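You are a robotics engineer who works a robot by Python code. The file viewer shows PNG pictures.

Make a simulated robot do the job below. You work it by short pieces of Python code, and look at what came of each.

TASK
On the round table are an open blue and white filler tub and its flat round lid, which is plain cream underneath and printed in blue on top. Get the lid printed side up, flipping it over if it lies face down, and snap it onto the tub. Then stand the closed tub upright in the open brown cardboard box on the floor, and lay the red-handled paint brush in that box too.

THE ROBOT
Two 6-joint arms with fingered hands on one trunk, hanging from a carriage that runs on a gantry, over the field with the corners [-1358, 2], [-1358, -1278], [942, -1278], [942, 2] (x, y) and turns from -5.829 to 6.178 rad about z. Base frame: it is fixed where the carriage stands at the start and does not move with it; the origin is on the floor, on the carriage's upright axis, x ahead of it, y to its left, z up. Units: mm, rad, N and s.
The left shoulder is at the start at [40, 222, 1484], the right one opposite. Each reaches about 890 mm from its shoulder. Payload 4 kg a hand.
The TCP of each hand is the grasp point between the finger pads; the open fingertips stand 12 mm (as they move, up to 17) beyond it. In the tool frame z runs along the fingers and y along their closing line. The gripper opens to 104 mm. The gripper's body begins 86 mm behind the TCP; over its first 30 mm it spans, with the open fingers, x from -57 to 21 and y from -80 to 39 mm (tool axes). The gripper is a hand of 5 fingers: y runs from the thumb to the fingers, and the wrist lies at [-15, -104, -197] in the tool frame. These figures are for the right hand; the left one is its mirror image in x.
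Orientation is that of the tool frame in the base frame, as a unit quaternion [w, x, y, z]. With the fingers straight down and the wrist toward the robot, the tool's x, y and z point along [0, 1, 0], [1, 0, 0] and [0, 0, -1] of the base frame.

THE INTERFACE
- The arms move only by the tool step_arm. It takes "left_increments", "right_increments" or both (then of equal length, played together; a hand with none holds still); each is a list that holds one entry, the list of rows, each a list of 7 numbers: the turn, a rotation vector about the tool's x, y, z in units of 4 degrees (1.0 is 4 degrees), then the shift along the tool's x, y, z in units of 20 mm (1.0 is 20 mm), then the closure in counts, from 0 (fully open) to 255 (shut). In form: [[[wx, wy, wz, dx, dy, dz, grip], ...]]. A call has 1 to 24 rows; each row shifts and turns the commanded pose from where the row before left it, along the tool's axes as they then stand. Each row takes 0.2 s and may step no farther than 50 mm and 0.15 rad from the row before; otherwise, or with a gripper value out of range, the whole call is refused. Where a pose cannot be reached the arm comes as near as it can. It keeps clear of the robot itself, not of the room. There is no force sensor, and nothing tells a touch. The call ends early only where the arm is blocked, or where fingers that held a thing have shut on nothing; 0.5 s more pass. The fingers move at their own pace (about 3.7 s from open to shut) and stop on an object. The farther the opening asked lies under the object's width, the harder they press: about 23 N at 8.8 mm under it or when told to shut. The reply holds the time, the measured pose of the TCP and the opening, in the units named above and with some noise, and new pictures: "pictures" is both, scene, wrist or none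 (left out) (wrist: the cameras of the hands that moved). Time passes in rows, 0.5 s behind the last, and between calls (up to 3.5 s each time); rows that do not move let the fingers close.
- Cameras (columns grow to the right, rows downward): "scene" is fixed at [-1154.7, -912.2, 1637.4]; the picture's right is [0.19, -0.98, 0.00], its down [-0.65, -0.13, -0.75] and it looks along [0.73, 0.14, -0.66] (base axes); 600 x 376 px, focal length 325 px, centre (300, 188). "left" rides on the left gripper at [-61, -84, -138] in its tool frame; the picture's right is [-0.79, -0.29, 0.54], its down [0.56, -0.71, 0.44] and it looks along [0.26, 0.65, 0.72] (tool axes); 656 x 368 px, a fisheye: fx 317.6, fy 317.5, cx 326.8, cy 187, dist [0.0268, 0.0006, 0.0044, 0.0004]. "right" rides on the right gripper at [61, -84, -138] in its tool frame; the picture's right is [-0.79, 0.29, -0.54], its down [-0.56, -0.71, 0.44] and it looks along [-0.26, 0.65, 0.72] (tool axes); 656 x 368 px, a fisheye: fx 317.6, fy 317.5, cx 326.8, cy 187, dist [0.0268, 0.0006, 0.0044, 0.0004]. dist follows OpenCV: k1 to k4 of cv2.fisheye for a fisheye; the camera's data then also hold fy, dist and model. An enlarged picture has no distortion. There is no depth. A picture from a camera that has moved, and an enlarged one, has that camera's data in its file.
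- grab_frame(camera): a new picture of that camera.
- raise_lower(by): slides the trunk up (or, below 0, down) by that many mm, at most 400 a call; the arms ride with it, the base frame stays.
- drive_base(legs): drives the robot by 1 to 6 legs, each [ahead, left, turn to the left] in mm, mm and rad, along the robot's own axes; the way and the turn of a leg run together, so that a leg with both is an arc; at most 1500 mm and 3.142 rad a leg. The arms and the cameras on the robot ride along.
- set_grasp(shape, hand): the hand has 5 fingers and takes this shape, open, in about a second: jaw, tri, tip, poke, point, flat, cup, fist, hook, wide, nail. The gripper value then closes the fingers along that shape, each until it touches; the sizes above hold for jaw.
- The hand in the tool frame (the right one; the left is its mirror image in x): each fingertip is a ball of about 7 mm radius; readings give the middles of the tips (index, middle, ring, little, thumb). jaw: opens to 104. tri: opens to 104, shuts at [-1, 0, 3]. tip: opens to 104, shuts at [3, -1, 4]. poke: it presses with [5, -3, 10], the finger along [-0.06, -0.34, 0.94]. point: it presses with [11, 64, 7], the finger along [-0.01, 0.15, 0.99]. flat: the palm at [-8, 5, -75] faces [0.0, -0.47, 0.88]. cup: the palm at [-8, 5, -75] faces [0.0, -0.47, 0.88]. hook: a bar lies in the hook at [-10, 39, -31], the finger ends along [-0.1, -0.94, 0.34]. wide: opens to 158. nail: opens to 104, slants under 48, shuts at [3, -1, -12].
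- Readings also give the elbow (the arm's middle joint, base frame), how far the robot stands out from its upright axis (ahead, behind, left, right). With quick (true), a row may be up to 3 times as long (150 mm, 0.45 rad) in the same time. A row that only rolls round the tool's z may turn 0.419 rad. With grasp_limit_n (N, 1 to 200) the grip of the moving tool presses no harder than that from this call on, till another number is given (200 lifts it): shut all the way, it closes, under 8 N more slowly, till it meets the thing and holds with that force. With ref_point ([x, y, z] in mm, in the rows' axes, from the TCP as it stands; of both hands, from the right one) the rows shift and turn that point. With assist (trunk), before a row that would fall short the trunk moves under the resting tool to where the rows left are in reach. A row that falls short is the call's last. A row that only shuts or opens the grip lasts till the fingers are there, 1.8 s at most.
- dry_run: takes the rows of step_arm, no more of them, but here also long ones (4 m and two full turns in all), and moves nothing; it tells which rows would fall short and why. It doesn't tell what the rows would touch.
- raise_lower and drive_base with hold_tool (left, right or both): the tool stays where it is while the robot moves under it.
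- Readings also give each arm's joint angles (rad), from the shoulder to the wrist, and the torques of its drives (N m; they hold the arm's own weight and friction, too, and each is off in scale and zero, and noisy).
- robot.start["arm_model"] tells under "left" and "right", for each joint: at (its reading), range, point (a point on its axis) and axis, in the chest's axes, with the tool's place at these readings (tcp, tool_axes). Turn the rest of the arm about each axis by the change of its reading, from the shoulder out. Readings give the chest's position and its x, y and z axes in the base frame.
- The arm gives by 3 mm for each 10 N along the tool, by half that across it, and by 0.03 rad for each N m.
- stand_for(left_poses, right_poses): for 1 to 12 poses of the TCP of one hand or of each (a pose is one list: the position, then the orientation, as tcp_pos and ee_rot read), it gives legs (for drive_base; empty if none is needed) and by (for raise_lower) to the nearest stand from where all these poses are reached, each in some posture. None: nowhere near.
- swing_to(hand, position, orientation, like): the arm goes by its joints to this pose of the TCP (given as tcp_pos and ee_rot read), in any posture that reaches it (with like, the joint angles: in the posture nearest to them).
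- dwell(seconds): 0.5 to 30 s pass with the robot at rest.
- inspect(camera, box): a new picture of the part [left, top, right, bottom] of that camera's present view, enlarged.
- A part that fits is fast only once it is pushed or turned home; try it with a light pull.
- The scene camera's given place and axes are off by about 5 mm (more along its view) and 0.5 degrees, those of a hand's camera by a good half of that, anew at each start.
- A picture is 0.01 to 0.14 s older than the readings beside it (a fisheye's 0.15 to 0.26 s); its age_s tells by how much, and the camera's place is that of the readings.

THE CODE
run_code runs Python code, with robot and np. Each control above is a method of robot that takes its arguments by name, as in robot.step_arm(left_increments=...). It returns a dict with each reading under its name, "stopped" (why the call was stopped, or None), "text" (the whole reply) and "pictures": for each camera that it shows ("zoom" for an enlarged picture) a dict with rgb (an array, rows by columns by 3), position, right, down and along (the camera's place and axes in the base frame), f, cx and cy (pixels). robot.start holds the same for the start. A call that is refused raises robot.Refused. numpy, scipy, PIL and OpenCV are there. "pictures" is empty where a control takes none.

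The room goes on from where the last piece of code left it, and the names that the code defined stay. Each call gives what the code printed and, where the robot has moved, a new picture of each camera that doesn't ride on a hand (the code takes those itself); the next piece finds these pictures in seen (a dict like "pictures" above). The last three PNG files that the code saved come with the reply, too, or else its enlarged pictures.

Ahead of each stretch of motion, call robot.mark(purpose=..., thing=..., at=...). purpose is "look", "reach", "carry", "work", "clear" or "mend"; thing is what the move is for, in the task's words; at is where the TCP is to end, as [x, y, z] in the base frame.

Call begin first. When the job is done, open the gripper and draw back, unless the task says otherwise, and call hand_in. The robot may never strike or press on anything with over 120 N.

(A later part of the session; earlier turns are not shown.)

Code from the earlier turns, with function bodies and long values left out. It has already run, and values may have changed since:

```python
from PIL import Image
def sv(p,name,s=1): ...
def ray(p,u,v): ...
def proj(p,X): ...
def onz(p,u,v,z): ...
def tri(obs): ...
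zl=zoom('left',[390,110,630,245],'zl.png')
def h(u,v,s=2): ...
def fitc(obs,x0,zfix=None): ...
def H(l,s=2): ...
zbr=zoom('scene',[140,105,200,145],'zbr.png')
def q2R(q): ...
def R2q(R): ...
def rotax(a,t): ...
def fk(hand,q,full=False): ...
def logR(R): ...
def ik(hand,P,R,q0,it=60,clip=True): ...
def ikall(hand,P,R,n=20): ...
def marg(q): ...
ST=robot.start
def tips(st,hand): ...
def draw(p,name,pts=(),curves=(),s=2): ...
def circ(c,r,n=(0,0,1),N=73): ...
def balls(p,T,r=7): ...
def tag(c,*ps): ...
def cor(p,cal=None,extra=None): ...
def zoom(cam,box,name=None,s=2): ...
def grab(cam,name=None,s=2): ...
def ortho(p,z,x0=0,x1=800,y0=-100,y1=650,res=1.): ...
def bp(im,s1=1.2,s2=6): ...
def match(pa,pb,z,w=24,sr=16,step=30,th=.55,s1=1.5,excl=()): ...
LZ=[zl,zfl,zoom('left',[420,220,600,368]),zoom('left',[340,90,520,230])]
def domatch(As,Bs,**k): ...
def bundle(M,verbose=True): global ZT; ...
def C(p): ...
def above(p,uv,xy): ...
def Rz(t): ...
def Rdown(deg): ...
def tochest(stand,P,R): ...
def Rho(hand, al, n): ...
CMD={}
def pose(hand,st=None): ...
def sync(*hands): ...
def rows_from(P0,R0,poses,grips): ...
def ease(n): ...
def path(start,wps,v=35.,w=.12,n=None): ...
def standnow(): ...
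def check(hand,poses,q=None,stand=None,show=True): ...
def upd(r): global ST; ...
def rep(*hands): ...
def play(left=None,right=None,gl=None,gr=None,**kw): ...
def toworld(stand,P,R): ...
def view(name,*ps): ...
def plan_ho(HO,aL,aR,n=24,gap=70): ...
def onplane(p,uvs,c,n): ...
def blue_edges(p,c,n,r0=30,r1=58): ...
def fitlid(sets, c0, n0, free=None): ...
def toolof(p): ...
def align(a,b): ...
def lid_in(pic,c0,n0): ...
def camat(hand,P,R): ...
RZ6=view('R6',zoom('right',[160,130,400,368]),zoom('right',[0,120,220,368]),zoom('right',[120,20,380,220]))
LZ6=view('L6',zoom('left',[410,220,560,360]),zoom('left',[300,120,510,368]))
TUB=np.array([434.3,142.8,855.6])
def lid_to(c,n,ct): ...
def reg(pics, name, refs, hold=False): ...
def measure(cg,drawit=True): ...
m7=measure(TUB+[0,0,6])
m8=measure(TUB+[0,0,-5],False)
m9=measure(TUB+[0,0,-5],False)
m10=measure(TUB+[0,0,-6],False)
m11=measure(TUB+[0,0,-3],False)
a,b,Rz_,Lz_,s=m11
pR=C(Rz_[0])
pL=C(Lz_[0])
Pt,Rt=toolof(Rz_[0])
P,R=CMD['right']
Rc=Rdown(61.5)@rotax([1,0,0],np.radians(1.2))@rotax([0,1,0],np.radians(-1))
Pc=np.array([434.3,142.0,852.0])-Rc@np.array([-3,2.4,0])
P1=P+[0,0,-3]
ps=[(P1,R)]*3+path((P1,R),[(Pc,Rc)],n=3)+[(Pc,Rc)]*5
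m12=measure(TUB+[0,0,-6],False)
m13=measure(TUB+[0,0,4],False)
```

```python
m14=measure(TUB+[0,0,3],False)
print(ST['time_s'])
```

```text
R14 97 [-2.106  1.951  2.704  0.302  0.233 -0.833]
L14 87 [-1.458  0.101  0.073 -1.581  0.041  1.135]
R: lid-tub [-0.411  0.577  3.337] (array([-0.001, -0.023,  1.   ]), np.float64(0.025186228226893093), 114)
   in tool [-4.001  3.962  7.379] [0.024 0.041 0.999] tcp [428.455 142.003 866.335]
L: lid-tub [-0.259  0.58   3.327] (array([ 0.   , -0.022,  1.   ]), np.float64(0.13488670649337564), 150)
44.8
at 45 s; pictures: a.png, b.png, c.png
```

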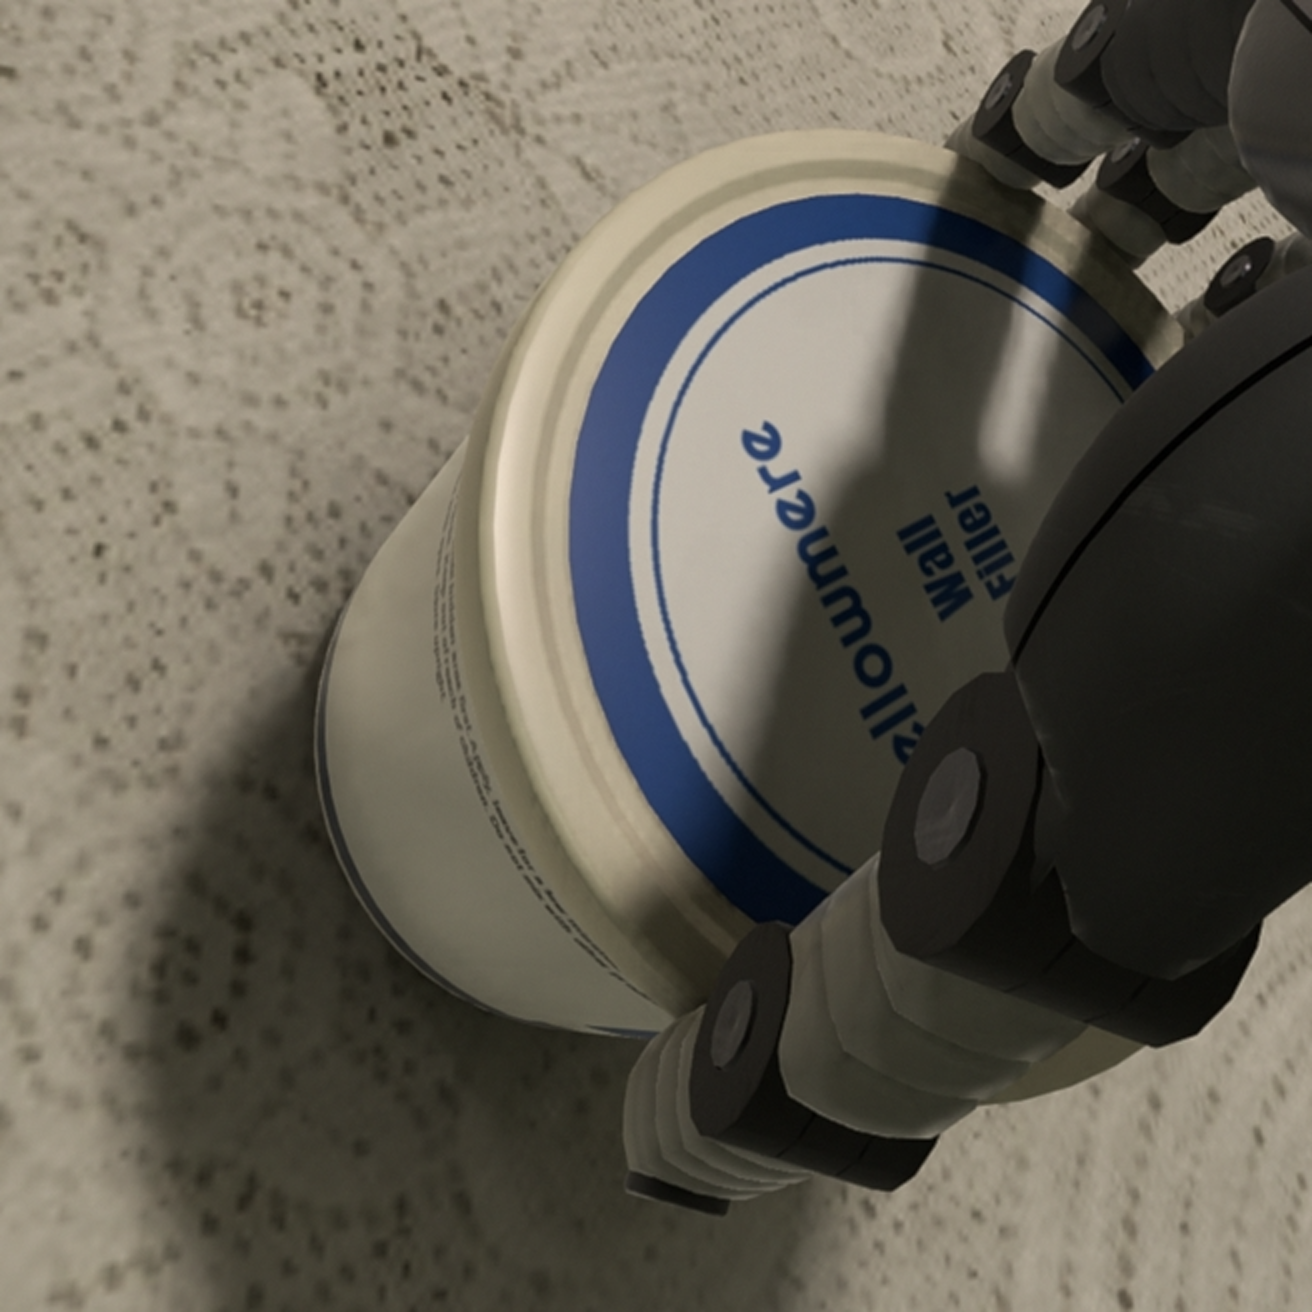

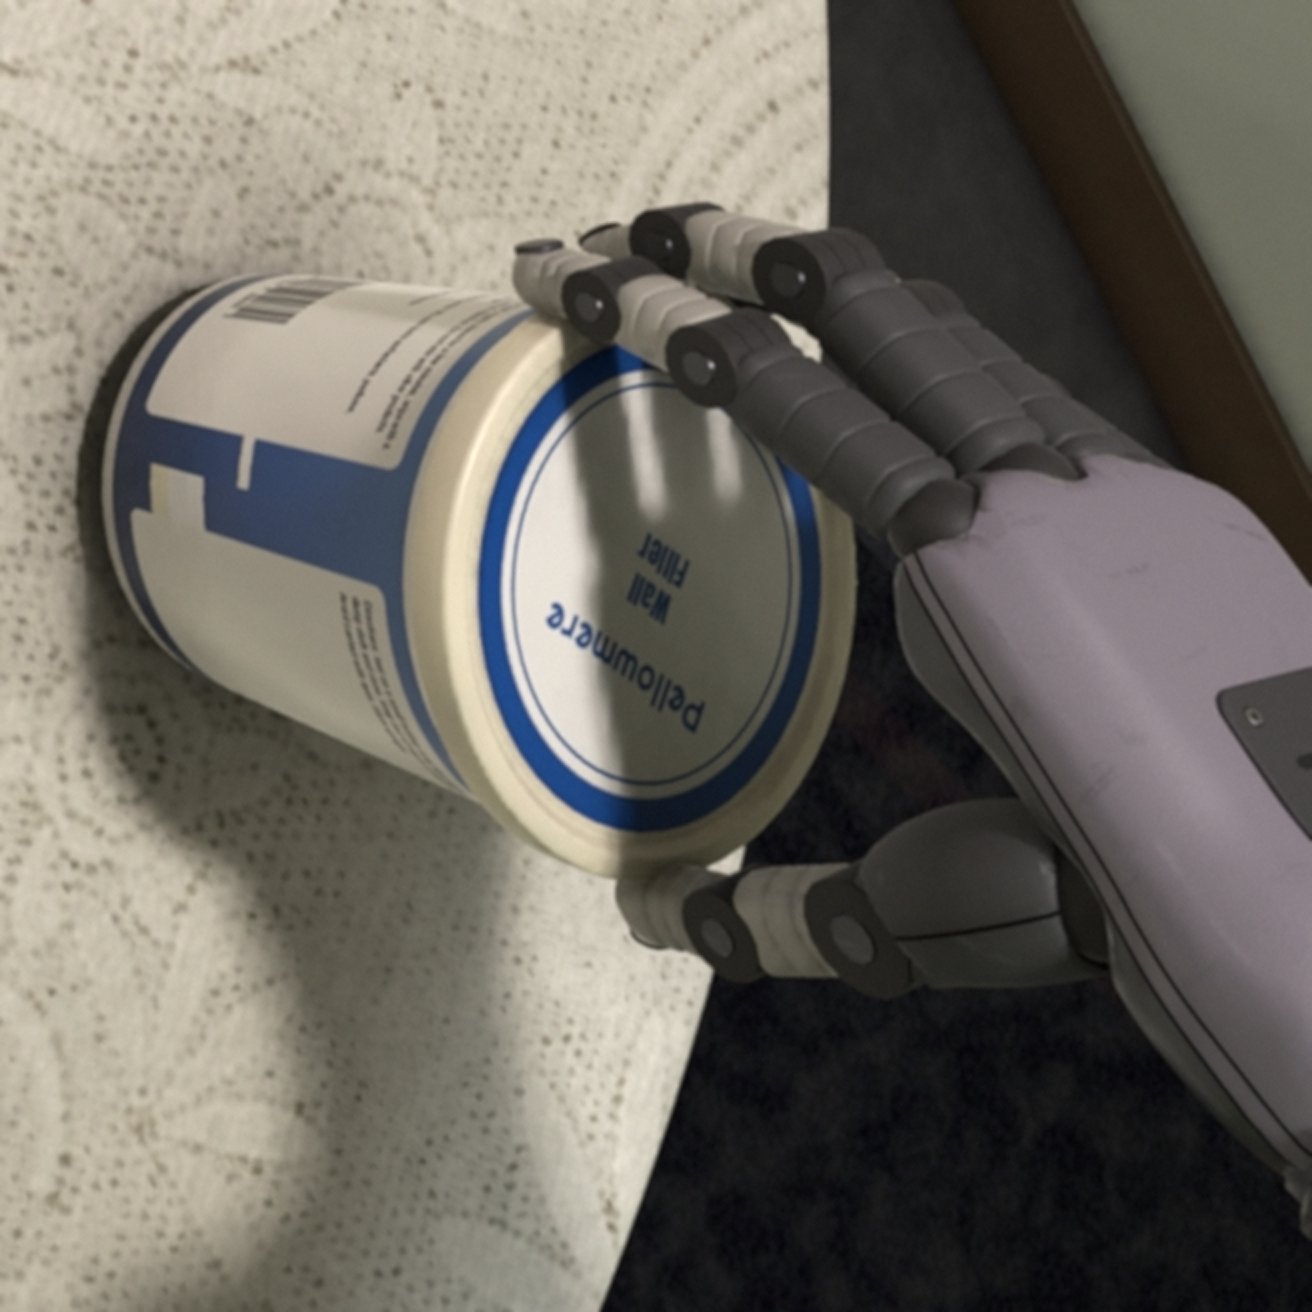

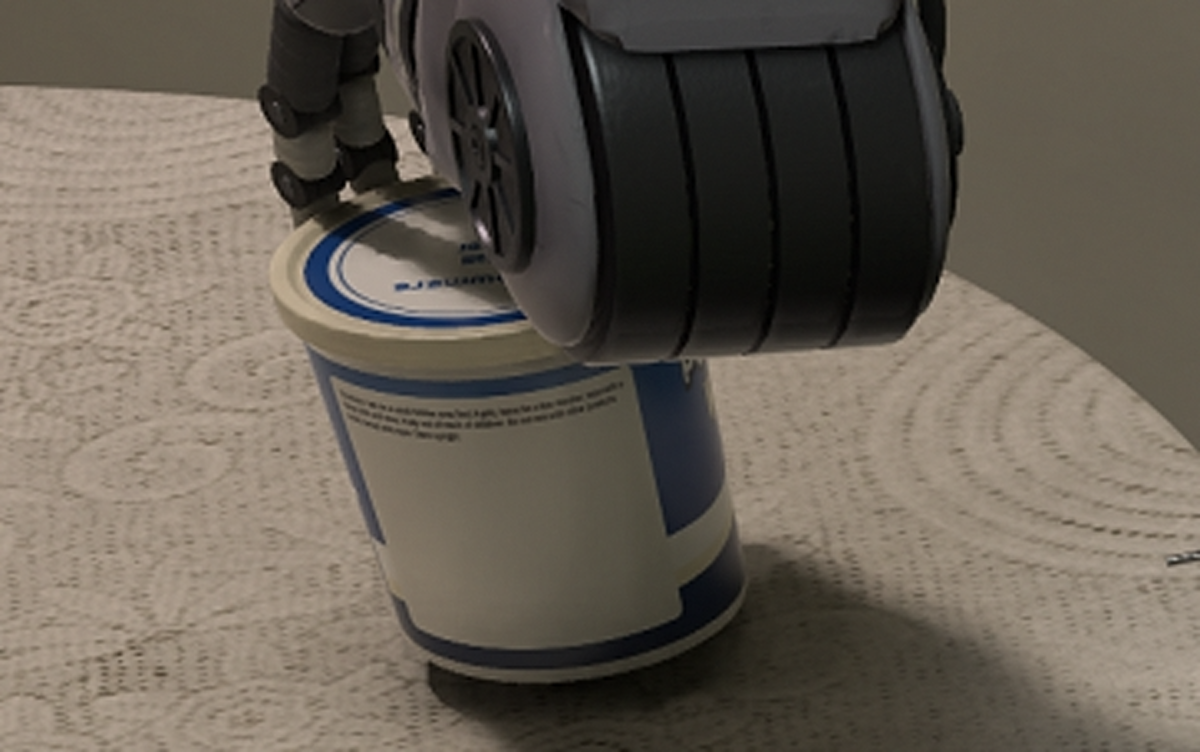

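```python
def intool(pic,g=(-3,3,4),gn=(0,0,1.)):
    p=dict(pic);p.pop('view',None);Pt,Rt=toolof(p)
    c,n,e,k=lid_in(p,Pt+Rt@np.array(g,float),-Rt@np.array(gn));return Rt.T@(c-Pt),-Rt.T@n,round(e,3),k
for nme,m in (('7',m7),('8',m8),('9',m9),('10',m10),('11',m11),('12',m12),('13',m13)):
    print(nme,*intool(m[2][0]))
sv(m12[3][0],'a.png',1.5);sv(m12[2][0],'b.png',1.5)
```

```text
7 [0.508 2.062 6.388] [-0.061 -0.033  0.998] 0.038 98
8 [0.579 1.802 5.522] [-0.066 -0.036  0.997] 0.024 96
9 [0.654 2.357 4.396] [-0.064 -0.033  0.997] 0.025 94
10 [ 1.318  2.407 -1.798] [-0.065 -0.042  0.997] 0.044 96
11 [1.01  2.867 2.229] [-0.075 -0.048  0.996] 0.055 102
12 [-4.194  3.928  1.741] [0.015 0.024 1.   ] 0.032 120
13 [-3.821  4.075  3.409] [0.025 0.04  0.999] 0.023 114
at 45 s; pictures: a.png, b.png
```

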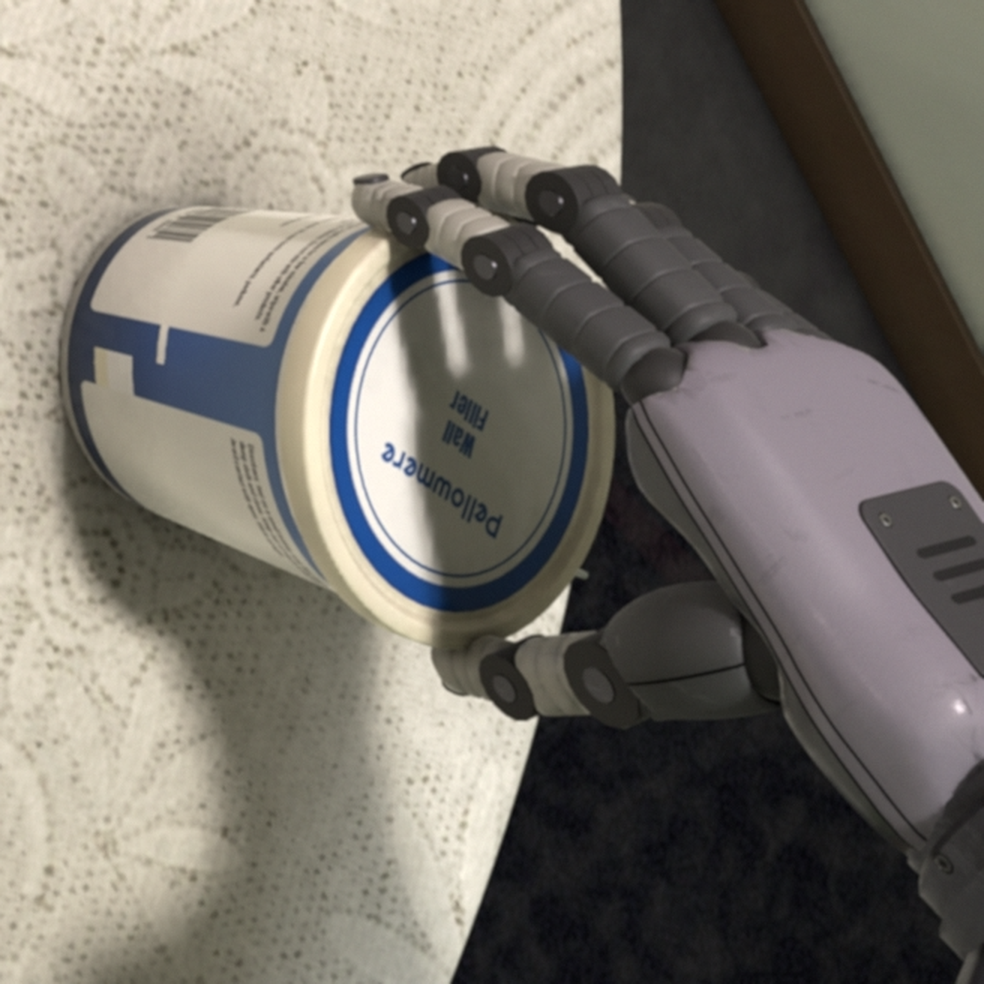

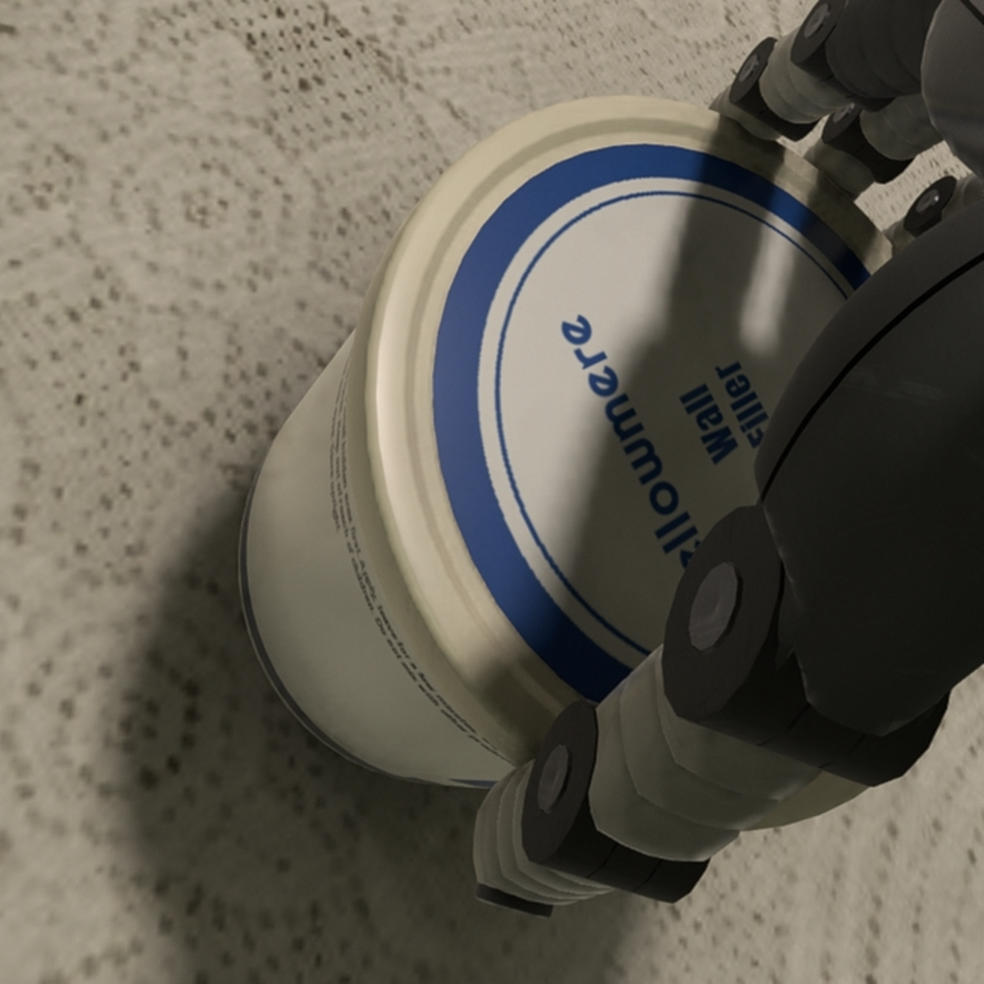

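```python
for sec in (1,3):
    upd(robot.dwell(seconds=sec));z=zoom('right',[160,130,400,368]);print(ST['time_s'],*intool(z))
rep('right');zoom('left',[410,230,530,340],'a.png',1.5);
```

```text
45.8 [-4.026  4.037  3.436] [0.021 0.04  0.999] 0.026 108
48.8 [-3.935  4.51   3.676] [0.053 0.042 0.998] 0.036 124
right [428.9 140.7 866. ] dP [-1.618 -0.622 -1.998] dR [-0.001 -0.002  0.002] open 103.6 
  tips [[11.7, 65.0, -2.4], [-10.2, 65.6, 0.3], [-30.8, 59.8, -0.6], [-54.5, 55.0, -18.6], [-0.8, -58.6, 1.2]] 
  q [-0.101, -0.176, 0.0, 1.848, 0.007, -1.143, -0.346] tq [10.69, -3.67, -0.31, 10.55, -0.79, 1.36, -0.1]
at 49 s; pictures: scene, a.png
```

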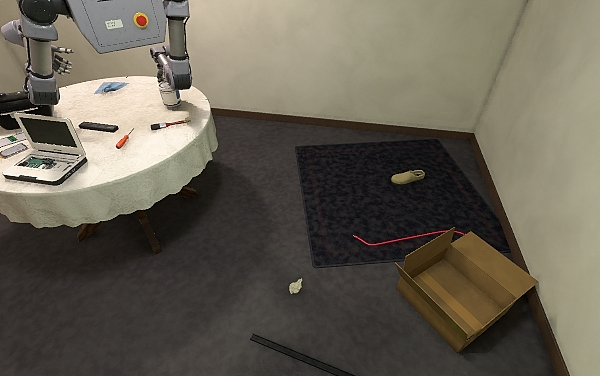

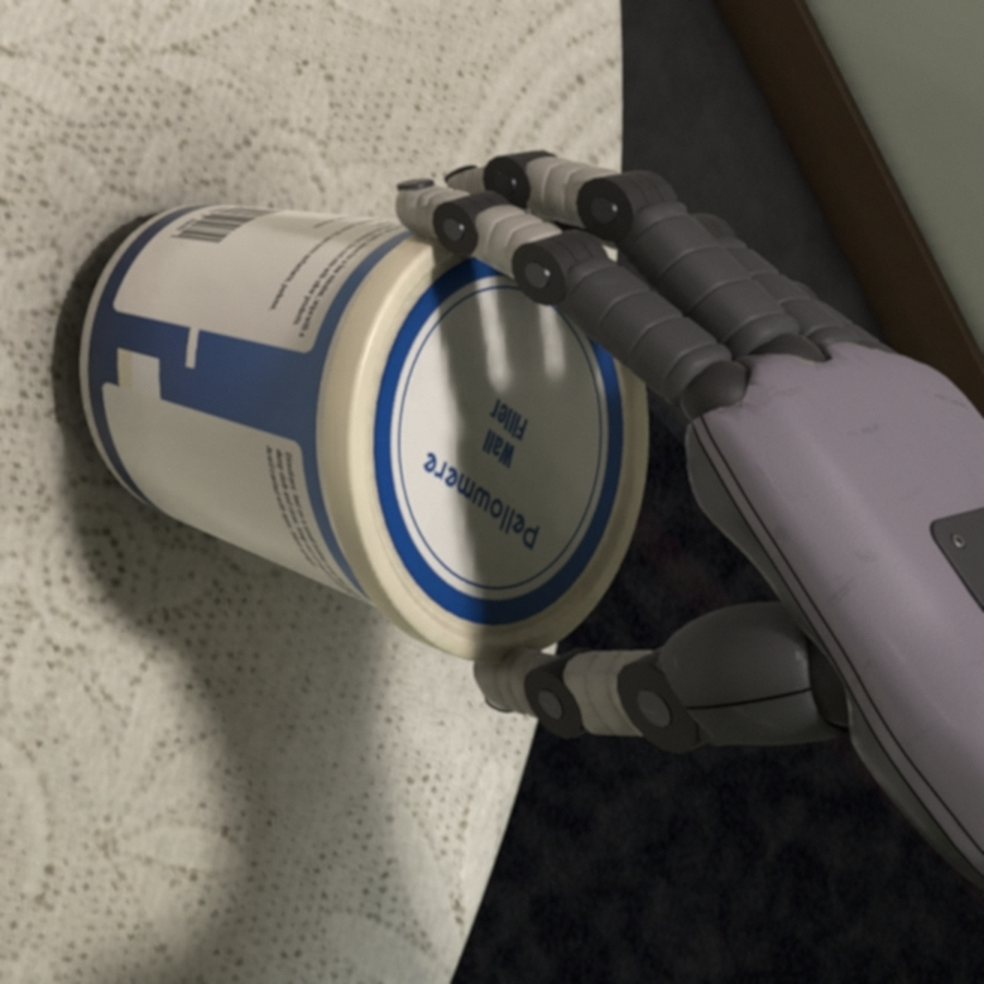

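```python
for sec in (2,2):
    upd(robot.dwell(seconds=sec));z=zoom('right',[160,130,400,368]);print(ST['time_s'],*intool(z))
zb2=zoom('scene',[145,110,196,142]);sv(zb2,'a.png',2)
zb3=zoom('left',[230,300,370,368]);sv(zb3,'b.png',2)
im=np.hstack([ortho(C(zb2),758,100,320,-80,180,.4)[0],ortho(C(zb3),758,100,320,-80,180,.4)[0]]);Image.fromarray(im).save('c.png')
```

```text
50.8 [-4.385  3.355  4.037] [0.029 0.038 0.999] 0.031 114
52.8 [-4.153  3.167  4.12 ] [0.029 0.036 0.999] 0.039 116
at 53 s; pictures: scene, a.png, b.png, c.png
```

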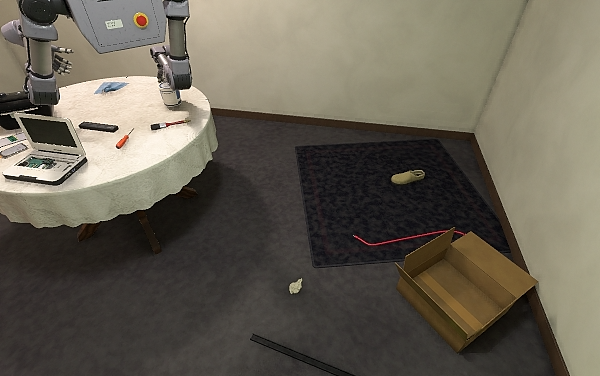

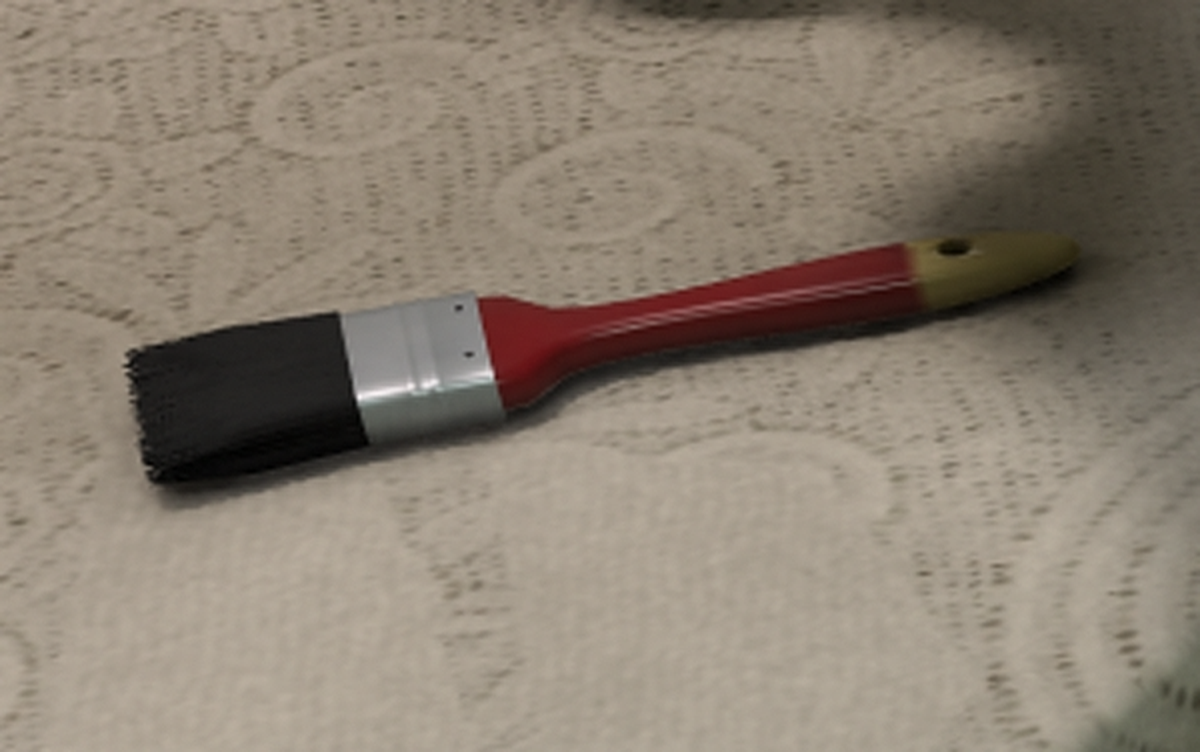

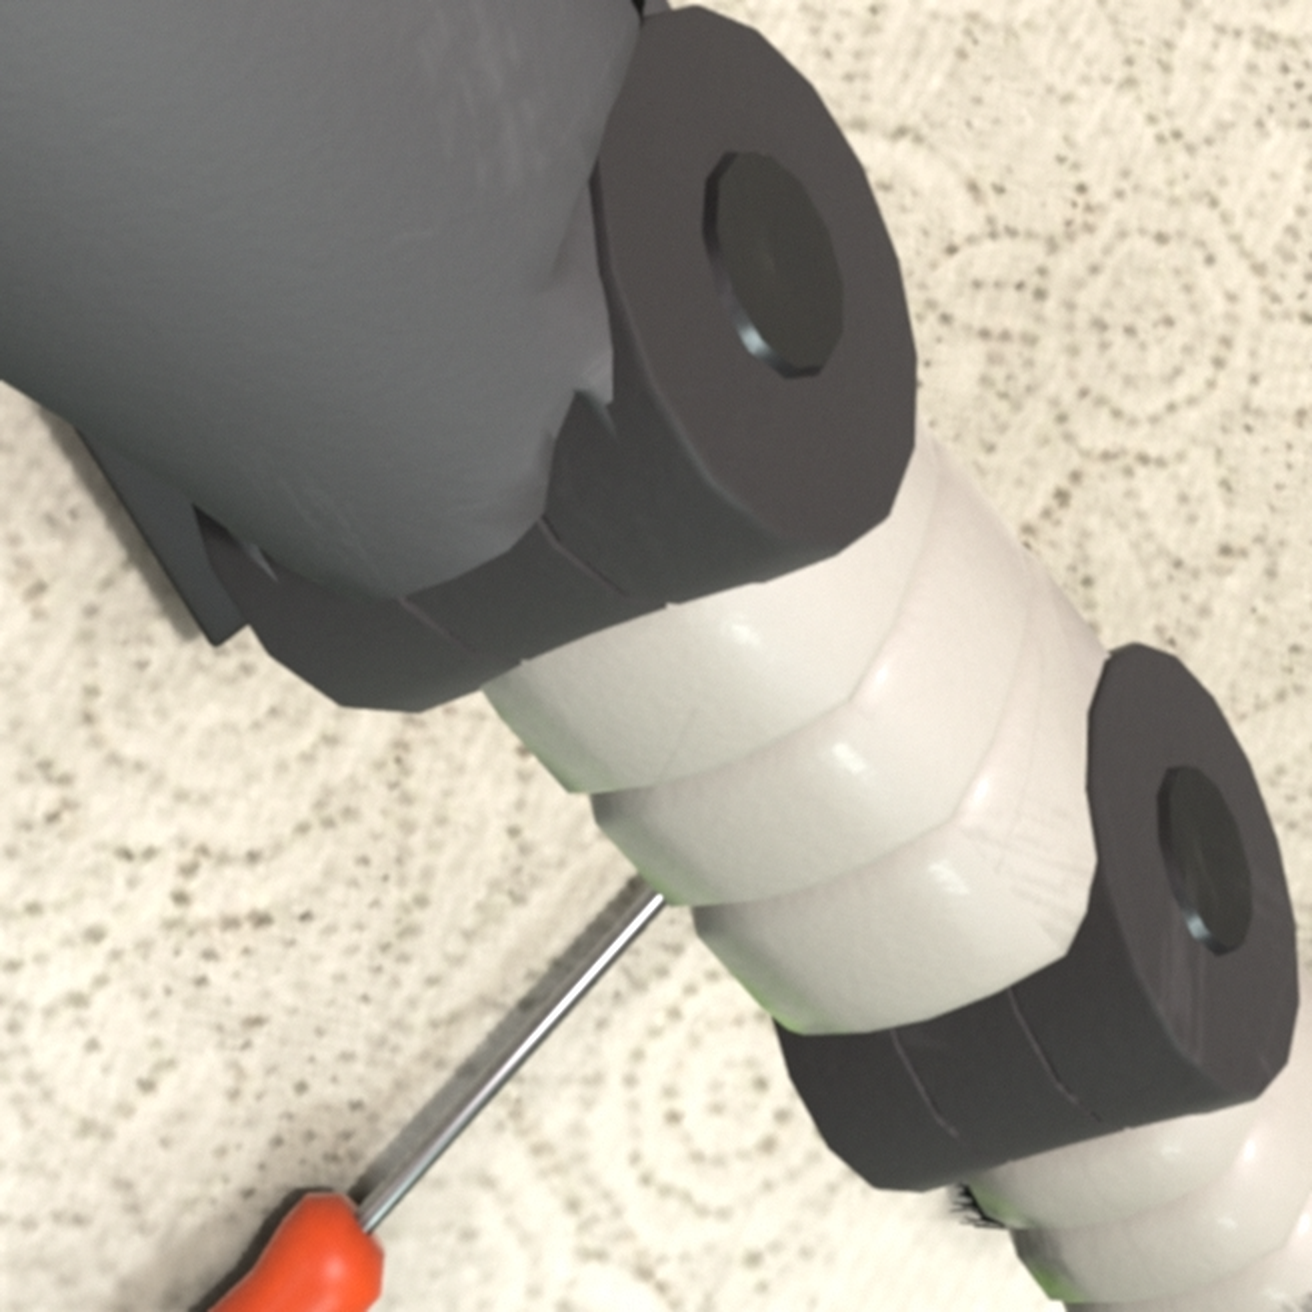

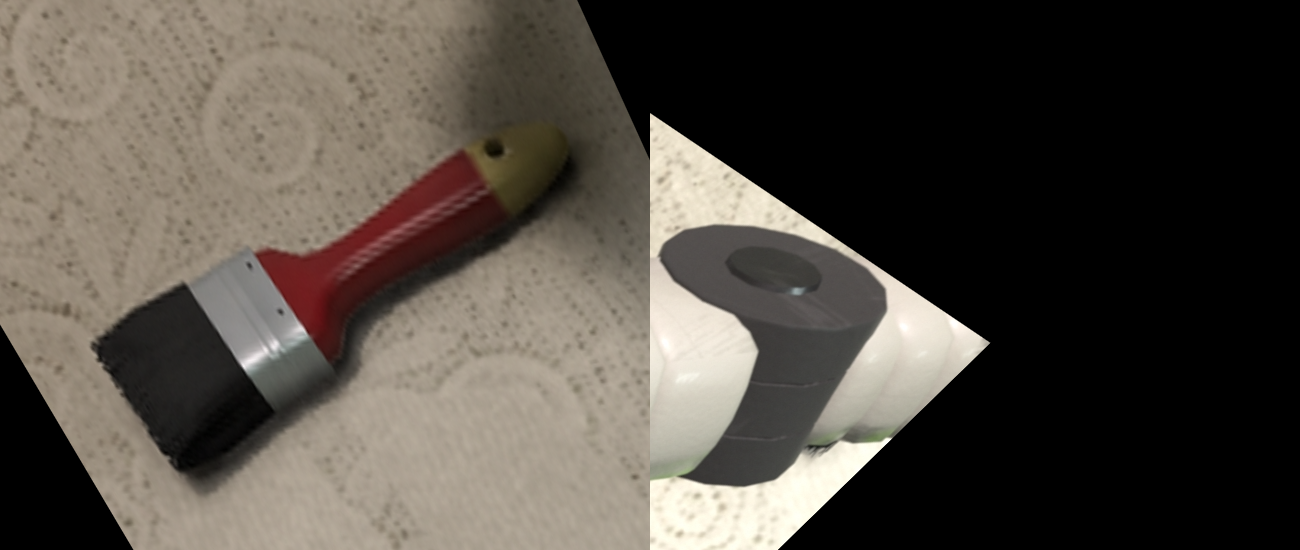

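```python
c=C(zb2)
far=[onz(c,*h(*uv),762) for uv in [(340,313),(474,292)]];near=[onz(c,*h(*uv),750) for uv in [(370,444),(505,420)]]
print(far,near,[onz(c,*h(*uv),763) for uv in [(459,308),(469,354)]],onz(c,*h(953,246),761),onz(c,*h(1080,250),756))
print(tri([(c,*h(953,246)),(C(LZ6[0]),*h(76,1237))]))
BR=np.array([190.5,76.5,757]);BYAW=33.5
st3=[-115,-303,1394,.4];stn=standnow()
Plw,Rlw=toworld(stn,*tochest(st3,[BR[0],BR[1],850],Rdown(BYAW)))
sync('left')
pl=path(CMD['left'],[(Plw,Rlw)],n=14);qs=check('left',pl)
print(Plw,[toworld(stn,fk('left',q,True)[2][3],np.eye(3))[0] for q in qs[::2]])
P,R=CMD['right']
pr=path((P,R),[(P+Rz(stn[3])@[0,-25,70],R)],n=14);check('right',pr)
d=robot.dry_run(left_increments=[rows_from(*CMD['left'],pl,[100]*14)],right_increments=[rows_from(P,R,pr,[102]*14)])['text'];print(d)
```

```text
[array([200.726, 101.221, 762.   ]), array([215.129,  76.234, 762.   ])] [array([167.77 ,  79.456, 750.   ]), array([183.036,  55.027, 750.   ])] [array([206.366,  74.899, 763.   ]), array([188.173,  62.685, 763.   ])] [256.834 -19.742 761.   ] [268.747 -44.082 756.   ]
(array([257.945, -18.928, 760.175]), [np.float64(0.1277818919395325), np.float64(0.12778189193945177)])
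left rows 14 err 0 margin 0.21 max dq 0.13 end [-0.159 -0.192  0.     1.781 -0.295 -0.98   0.174]
[115.827 432.296 850.8  ] [array([-159.733,  289.032, 1080.225]), array([-146.482,  265.575, 1070.447]), array([-130.018,  229.228, 1059.858]), array([-117.39 ,  185.349, 1052.928]), array([-112.321,  142.335, 1051.273]), array([-113.222,  108.77 , 1053.248]), array([-116.324,   89.087, 1055.701])]
right rows 14 err 0 margin 0.23 max dq 0.02 end [-0.064 -0.105  0.     2.05   0.061 -1.382 -0.307]
every row is in reach
left fingertips at the last pose, as now bent (base frame): [[168.0, 487.0, 858.0], [149.0, 500.0, 858.0], [129.0, 512.0, 861.0], [105.0, 521.0, 880.0], [72.0, 368.0, 859.0]]
right fingertips at the last pose, as now bent (base frame): [[469.0, 186.0, 937.0], [488.0, 176.0, 935.0], [504.0, 161.0, 937.0], [523.0, 147.0, 955.0], [419.0, 71.0, 938.0]]
at 53 s; pictures: scene
```

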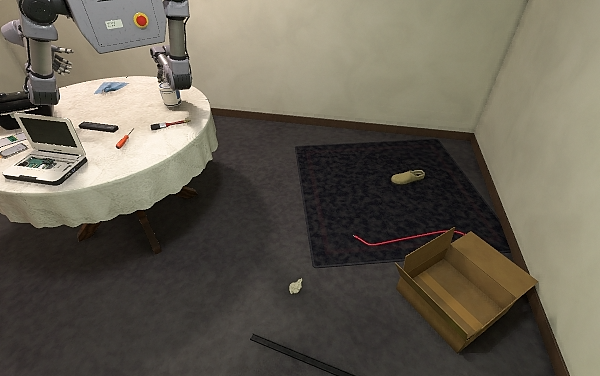

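```python
st3=[-100,-345,1394,.4]
Plw,Rlw=toworld(stn,*tochest(st3,[BR[0],BR[1],835],Rdown(BYAW)))
pl=path(CMD['left'],[(Plw,Rlw)],n=13);qs=check('left',pl)
print(Plw,[toworld(stn,fk('left',q,True)[2][3],np.eye(3))[0] for q in qs[::3]])
P,R=CMD['right'];pr=path((P,R),[(P+Rz(stn[3])@[0,-25,70],R)],n=13)
robot.mark(purpose='carry',thing='closed filler tub',at=pr[-1][0].tolist())
upd(robot.set_grasp(shape='tri',hand='left'))
play(left=pl,right=pr,gl=95);rep()
z=zoom('right',[160,130,400,368],'a.png',1.5);print(ST['time_s'],*intool(z))
```

```text
left rows 13 err 0 margin 0.24 max dq 0.13 end [-0.153 -0.045  0.     1.739 -0.175 -0.952  0.218]
[ 85.511 465.006 835.8  ] [array([-161.475,  289.603, 1080.55 ]), array([-149.939,  252.157, 1065.834]), array([-142.913,  194.189, 1052.664]), array([-147.482,  142.889, 1049.356]), array([-153.159,  119.843, 1050.407])]
left [ 85.  464.4 836.8] dP [-0.511 -0.606  1.   ] dR [0.004 0.001 0.002] open 65.2 
  tips [[-8.6, 38.7, 3.9], [10.2, 39.6, 3.8], [25.9, -6.6, -55.3], [41.9, -9.5, -60.9], [0.0, -41.4, 3.4]] 
  q [-0.148, -0.047, 0.0, 1.74, -0.173, -0.963, 0.213] tq [6.05, -0.98, 0.14, 7.57, -0.97, 0.84, -0.03]
right [448.2 124.2 938.5] dP [-0.329  0.217  0.502] dR [-0.003 -0.002  0.002] open 103.1 
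  tips [[12.3, 63.9, -1.0], [-10.1, 64.3, 0.9], [-30.3, 59.1, 0.8], [-54.5, 55.0, -18.6], [-0.3, -61.3, 1.1]] 
  q [-0.061, -0.11, 0.0, 2.047, 0.056, -1.381, -0.307] tq [11.59, -1.53, -0.43, 10.59, -0.67, 1.23, -0.17]
57.6 [-4.069  3.144  4.312] [0.044 0.034 0.998] 0.027 124
at 58 s; pictures: scene, a.png
```

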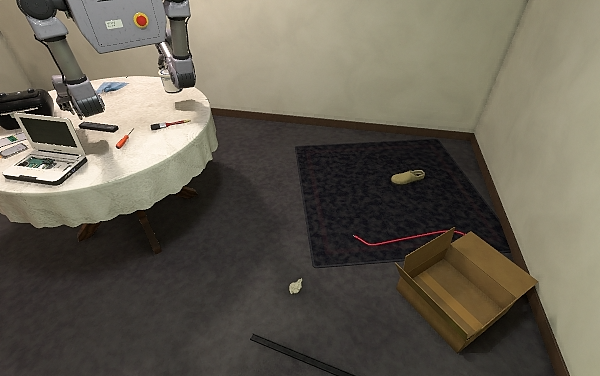

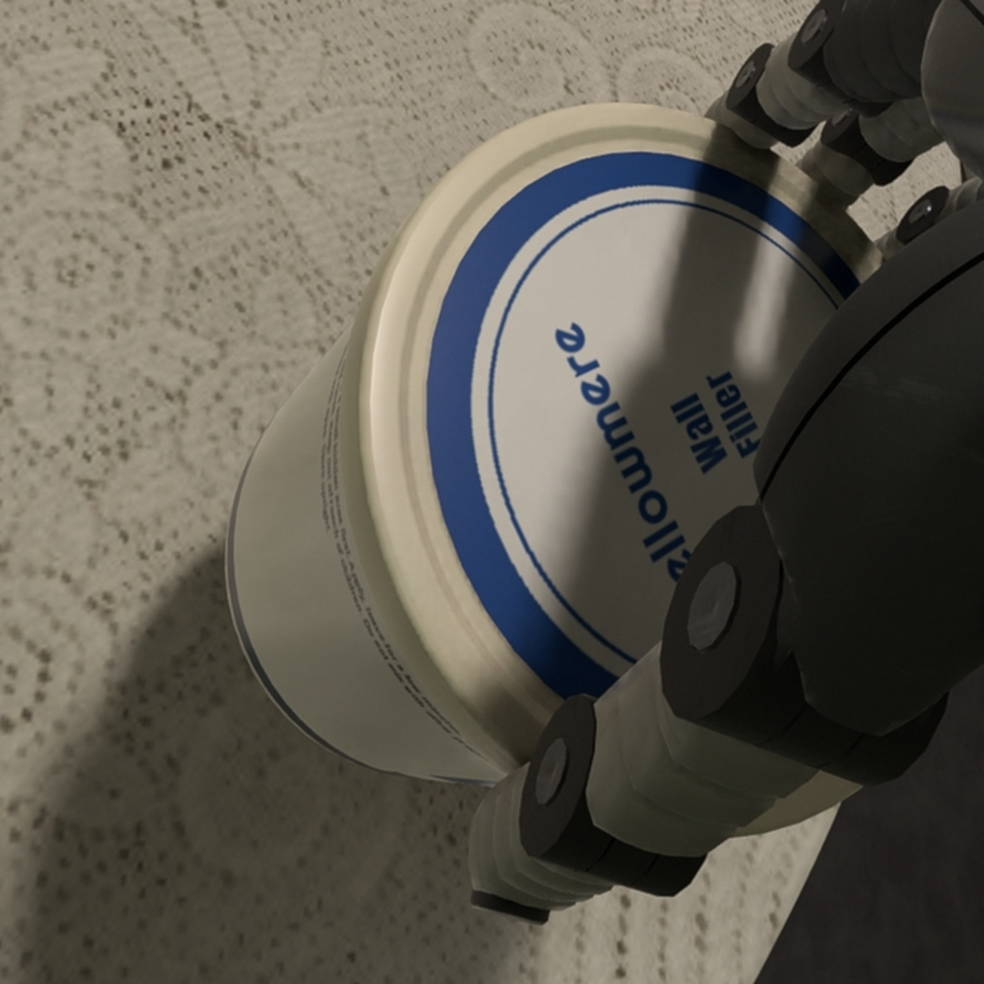

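```python
def leg_to(st,frm=None):
    s=frm or standnow();th=st[3]-s[3]
    d=Rz(-s[3]-th/2)@[st[0]-s[0],st[1]-s[1],0]/np.sinc(th/2/np.pi)
    return [float(d[0]),float(d[1]),float(th)]
robot.mark(purpose='reach',thing='red-handled paint brush',at=[191,77,761])
r=upd(robot.drive_base(legs=[leg_to(st3)]));sync();rep();print(standnow())
z=zoom('right',[160,130,400,368]);print(ST['time_s'],*intool(z))
LZ15=[zoom('left',[280,150,540,368]),zoom('left',[330,40,560,230])]
reg(LZ15,'L15',[zl,zbr,LZ[2],RZ6[1]])
draw(C(LZ15[0]),'a.png',[BR]);grab('left','b.png')
Image.fromarray(ortho(C(LZ15[0]),760,100,320,-80,180,.2)[0]).save('c.png')
```

```text
left [191.4  77.  836.8] dP [0. 0. 0.] dR [0. 0. 0.] open 65.2 
  tips [[-8.6, 38.7, 3.9], [10.2, 39.6, 3.8], [25.9, -6.6, -55.3], [41.9, -9.5, -60.9], [0.0, -41.4, 3.4]] 
  q [-0.148, -0.045, 0.0, 1.74, -0.173, -0.962, 0.213] tq [5.8, -0.33, 0.15, 7.71, -0.95, 0.9, -0.01]
right [ 390.3 -377.3  938.7] dP [0. 0. 0.] dR [0. 0. 0.] open 103.3 
  tips [[12.3, 63.9, -1.0], [-10.1, 64.3, 0.9], [-31.2, 59.5, 0.0], [-54.5, 55.0, -18.6], [-0.3, -61.3, 1.1]] 
  q [-0.061, -0.11, 0.0, 2.047, 0.056, -1.379, -0.305] tq [8.44, -2.52, -0.76, 7.26, -0.7, 0.71, -0.27]
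[-100.8, -343.2, 1394.8, np.float64(0.3973679974285629)]
60.4 [-4.364  3.154  3.453] [0.031 0.028 0.999] 0.036 126
L15 30 [-0.261  0.032  0.319 -0.88   0.255  0.735]
at 61 s; pictures: scene, a.png, b.png, c.png
```

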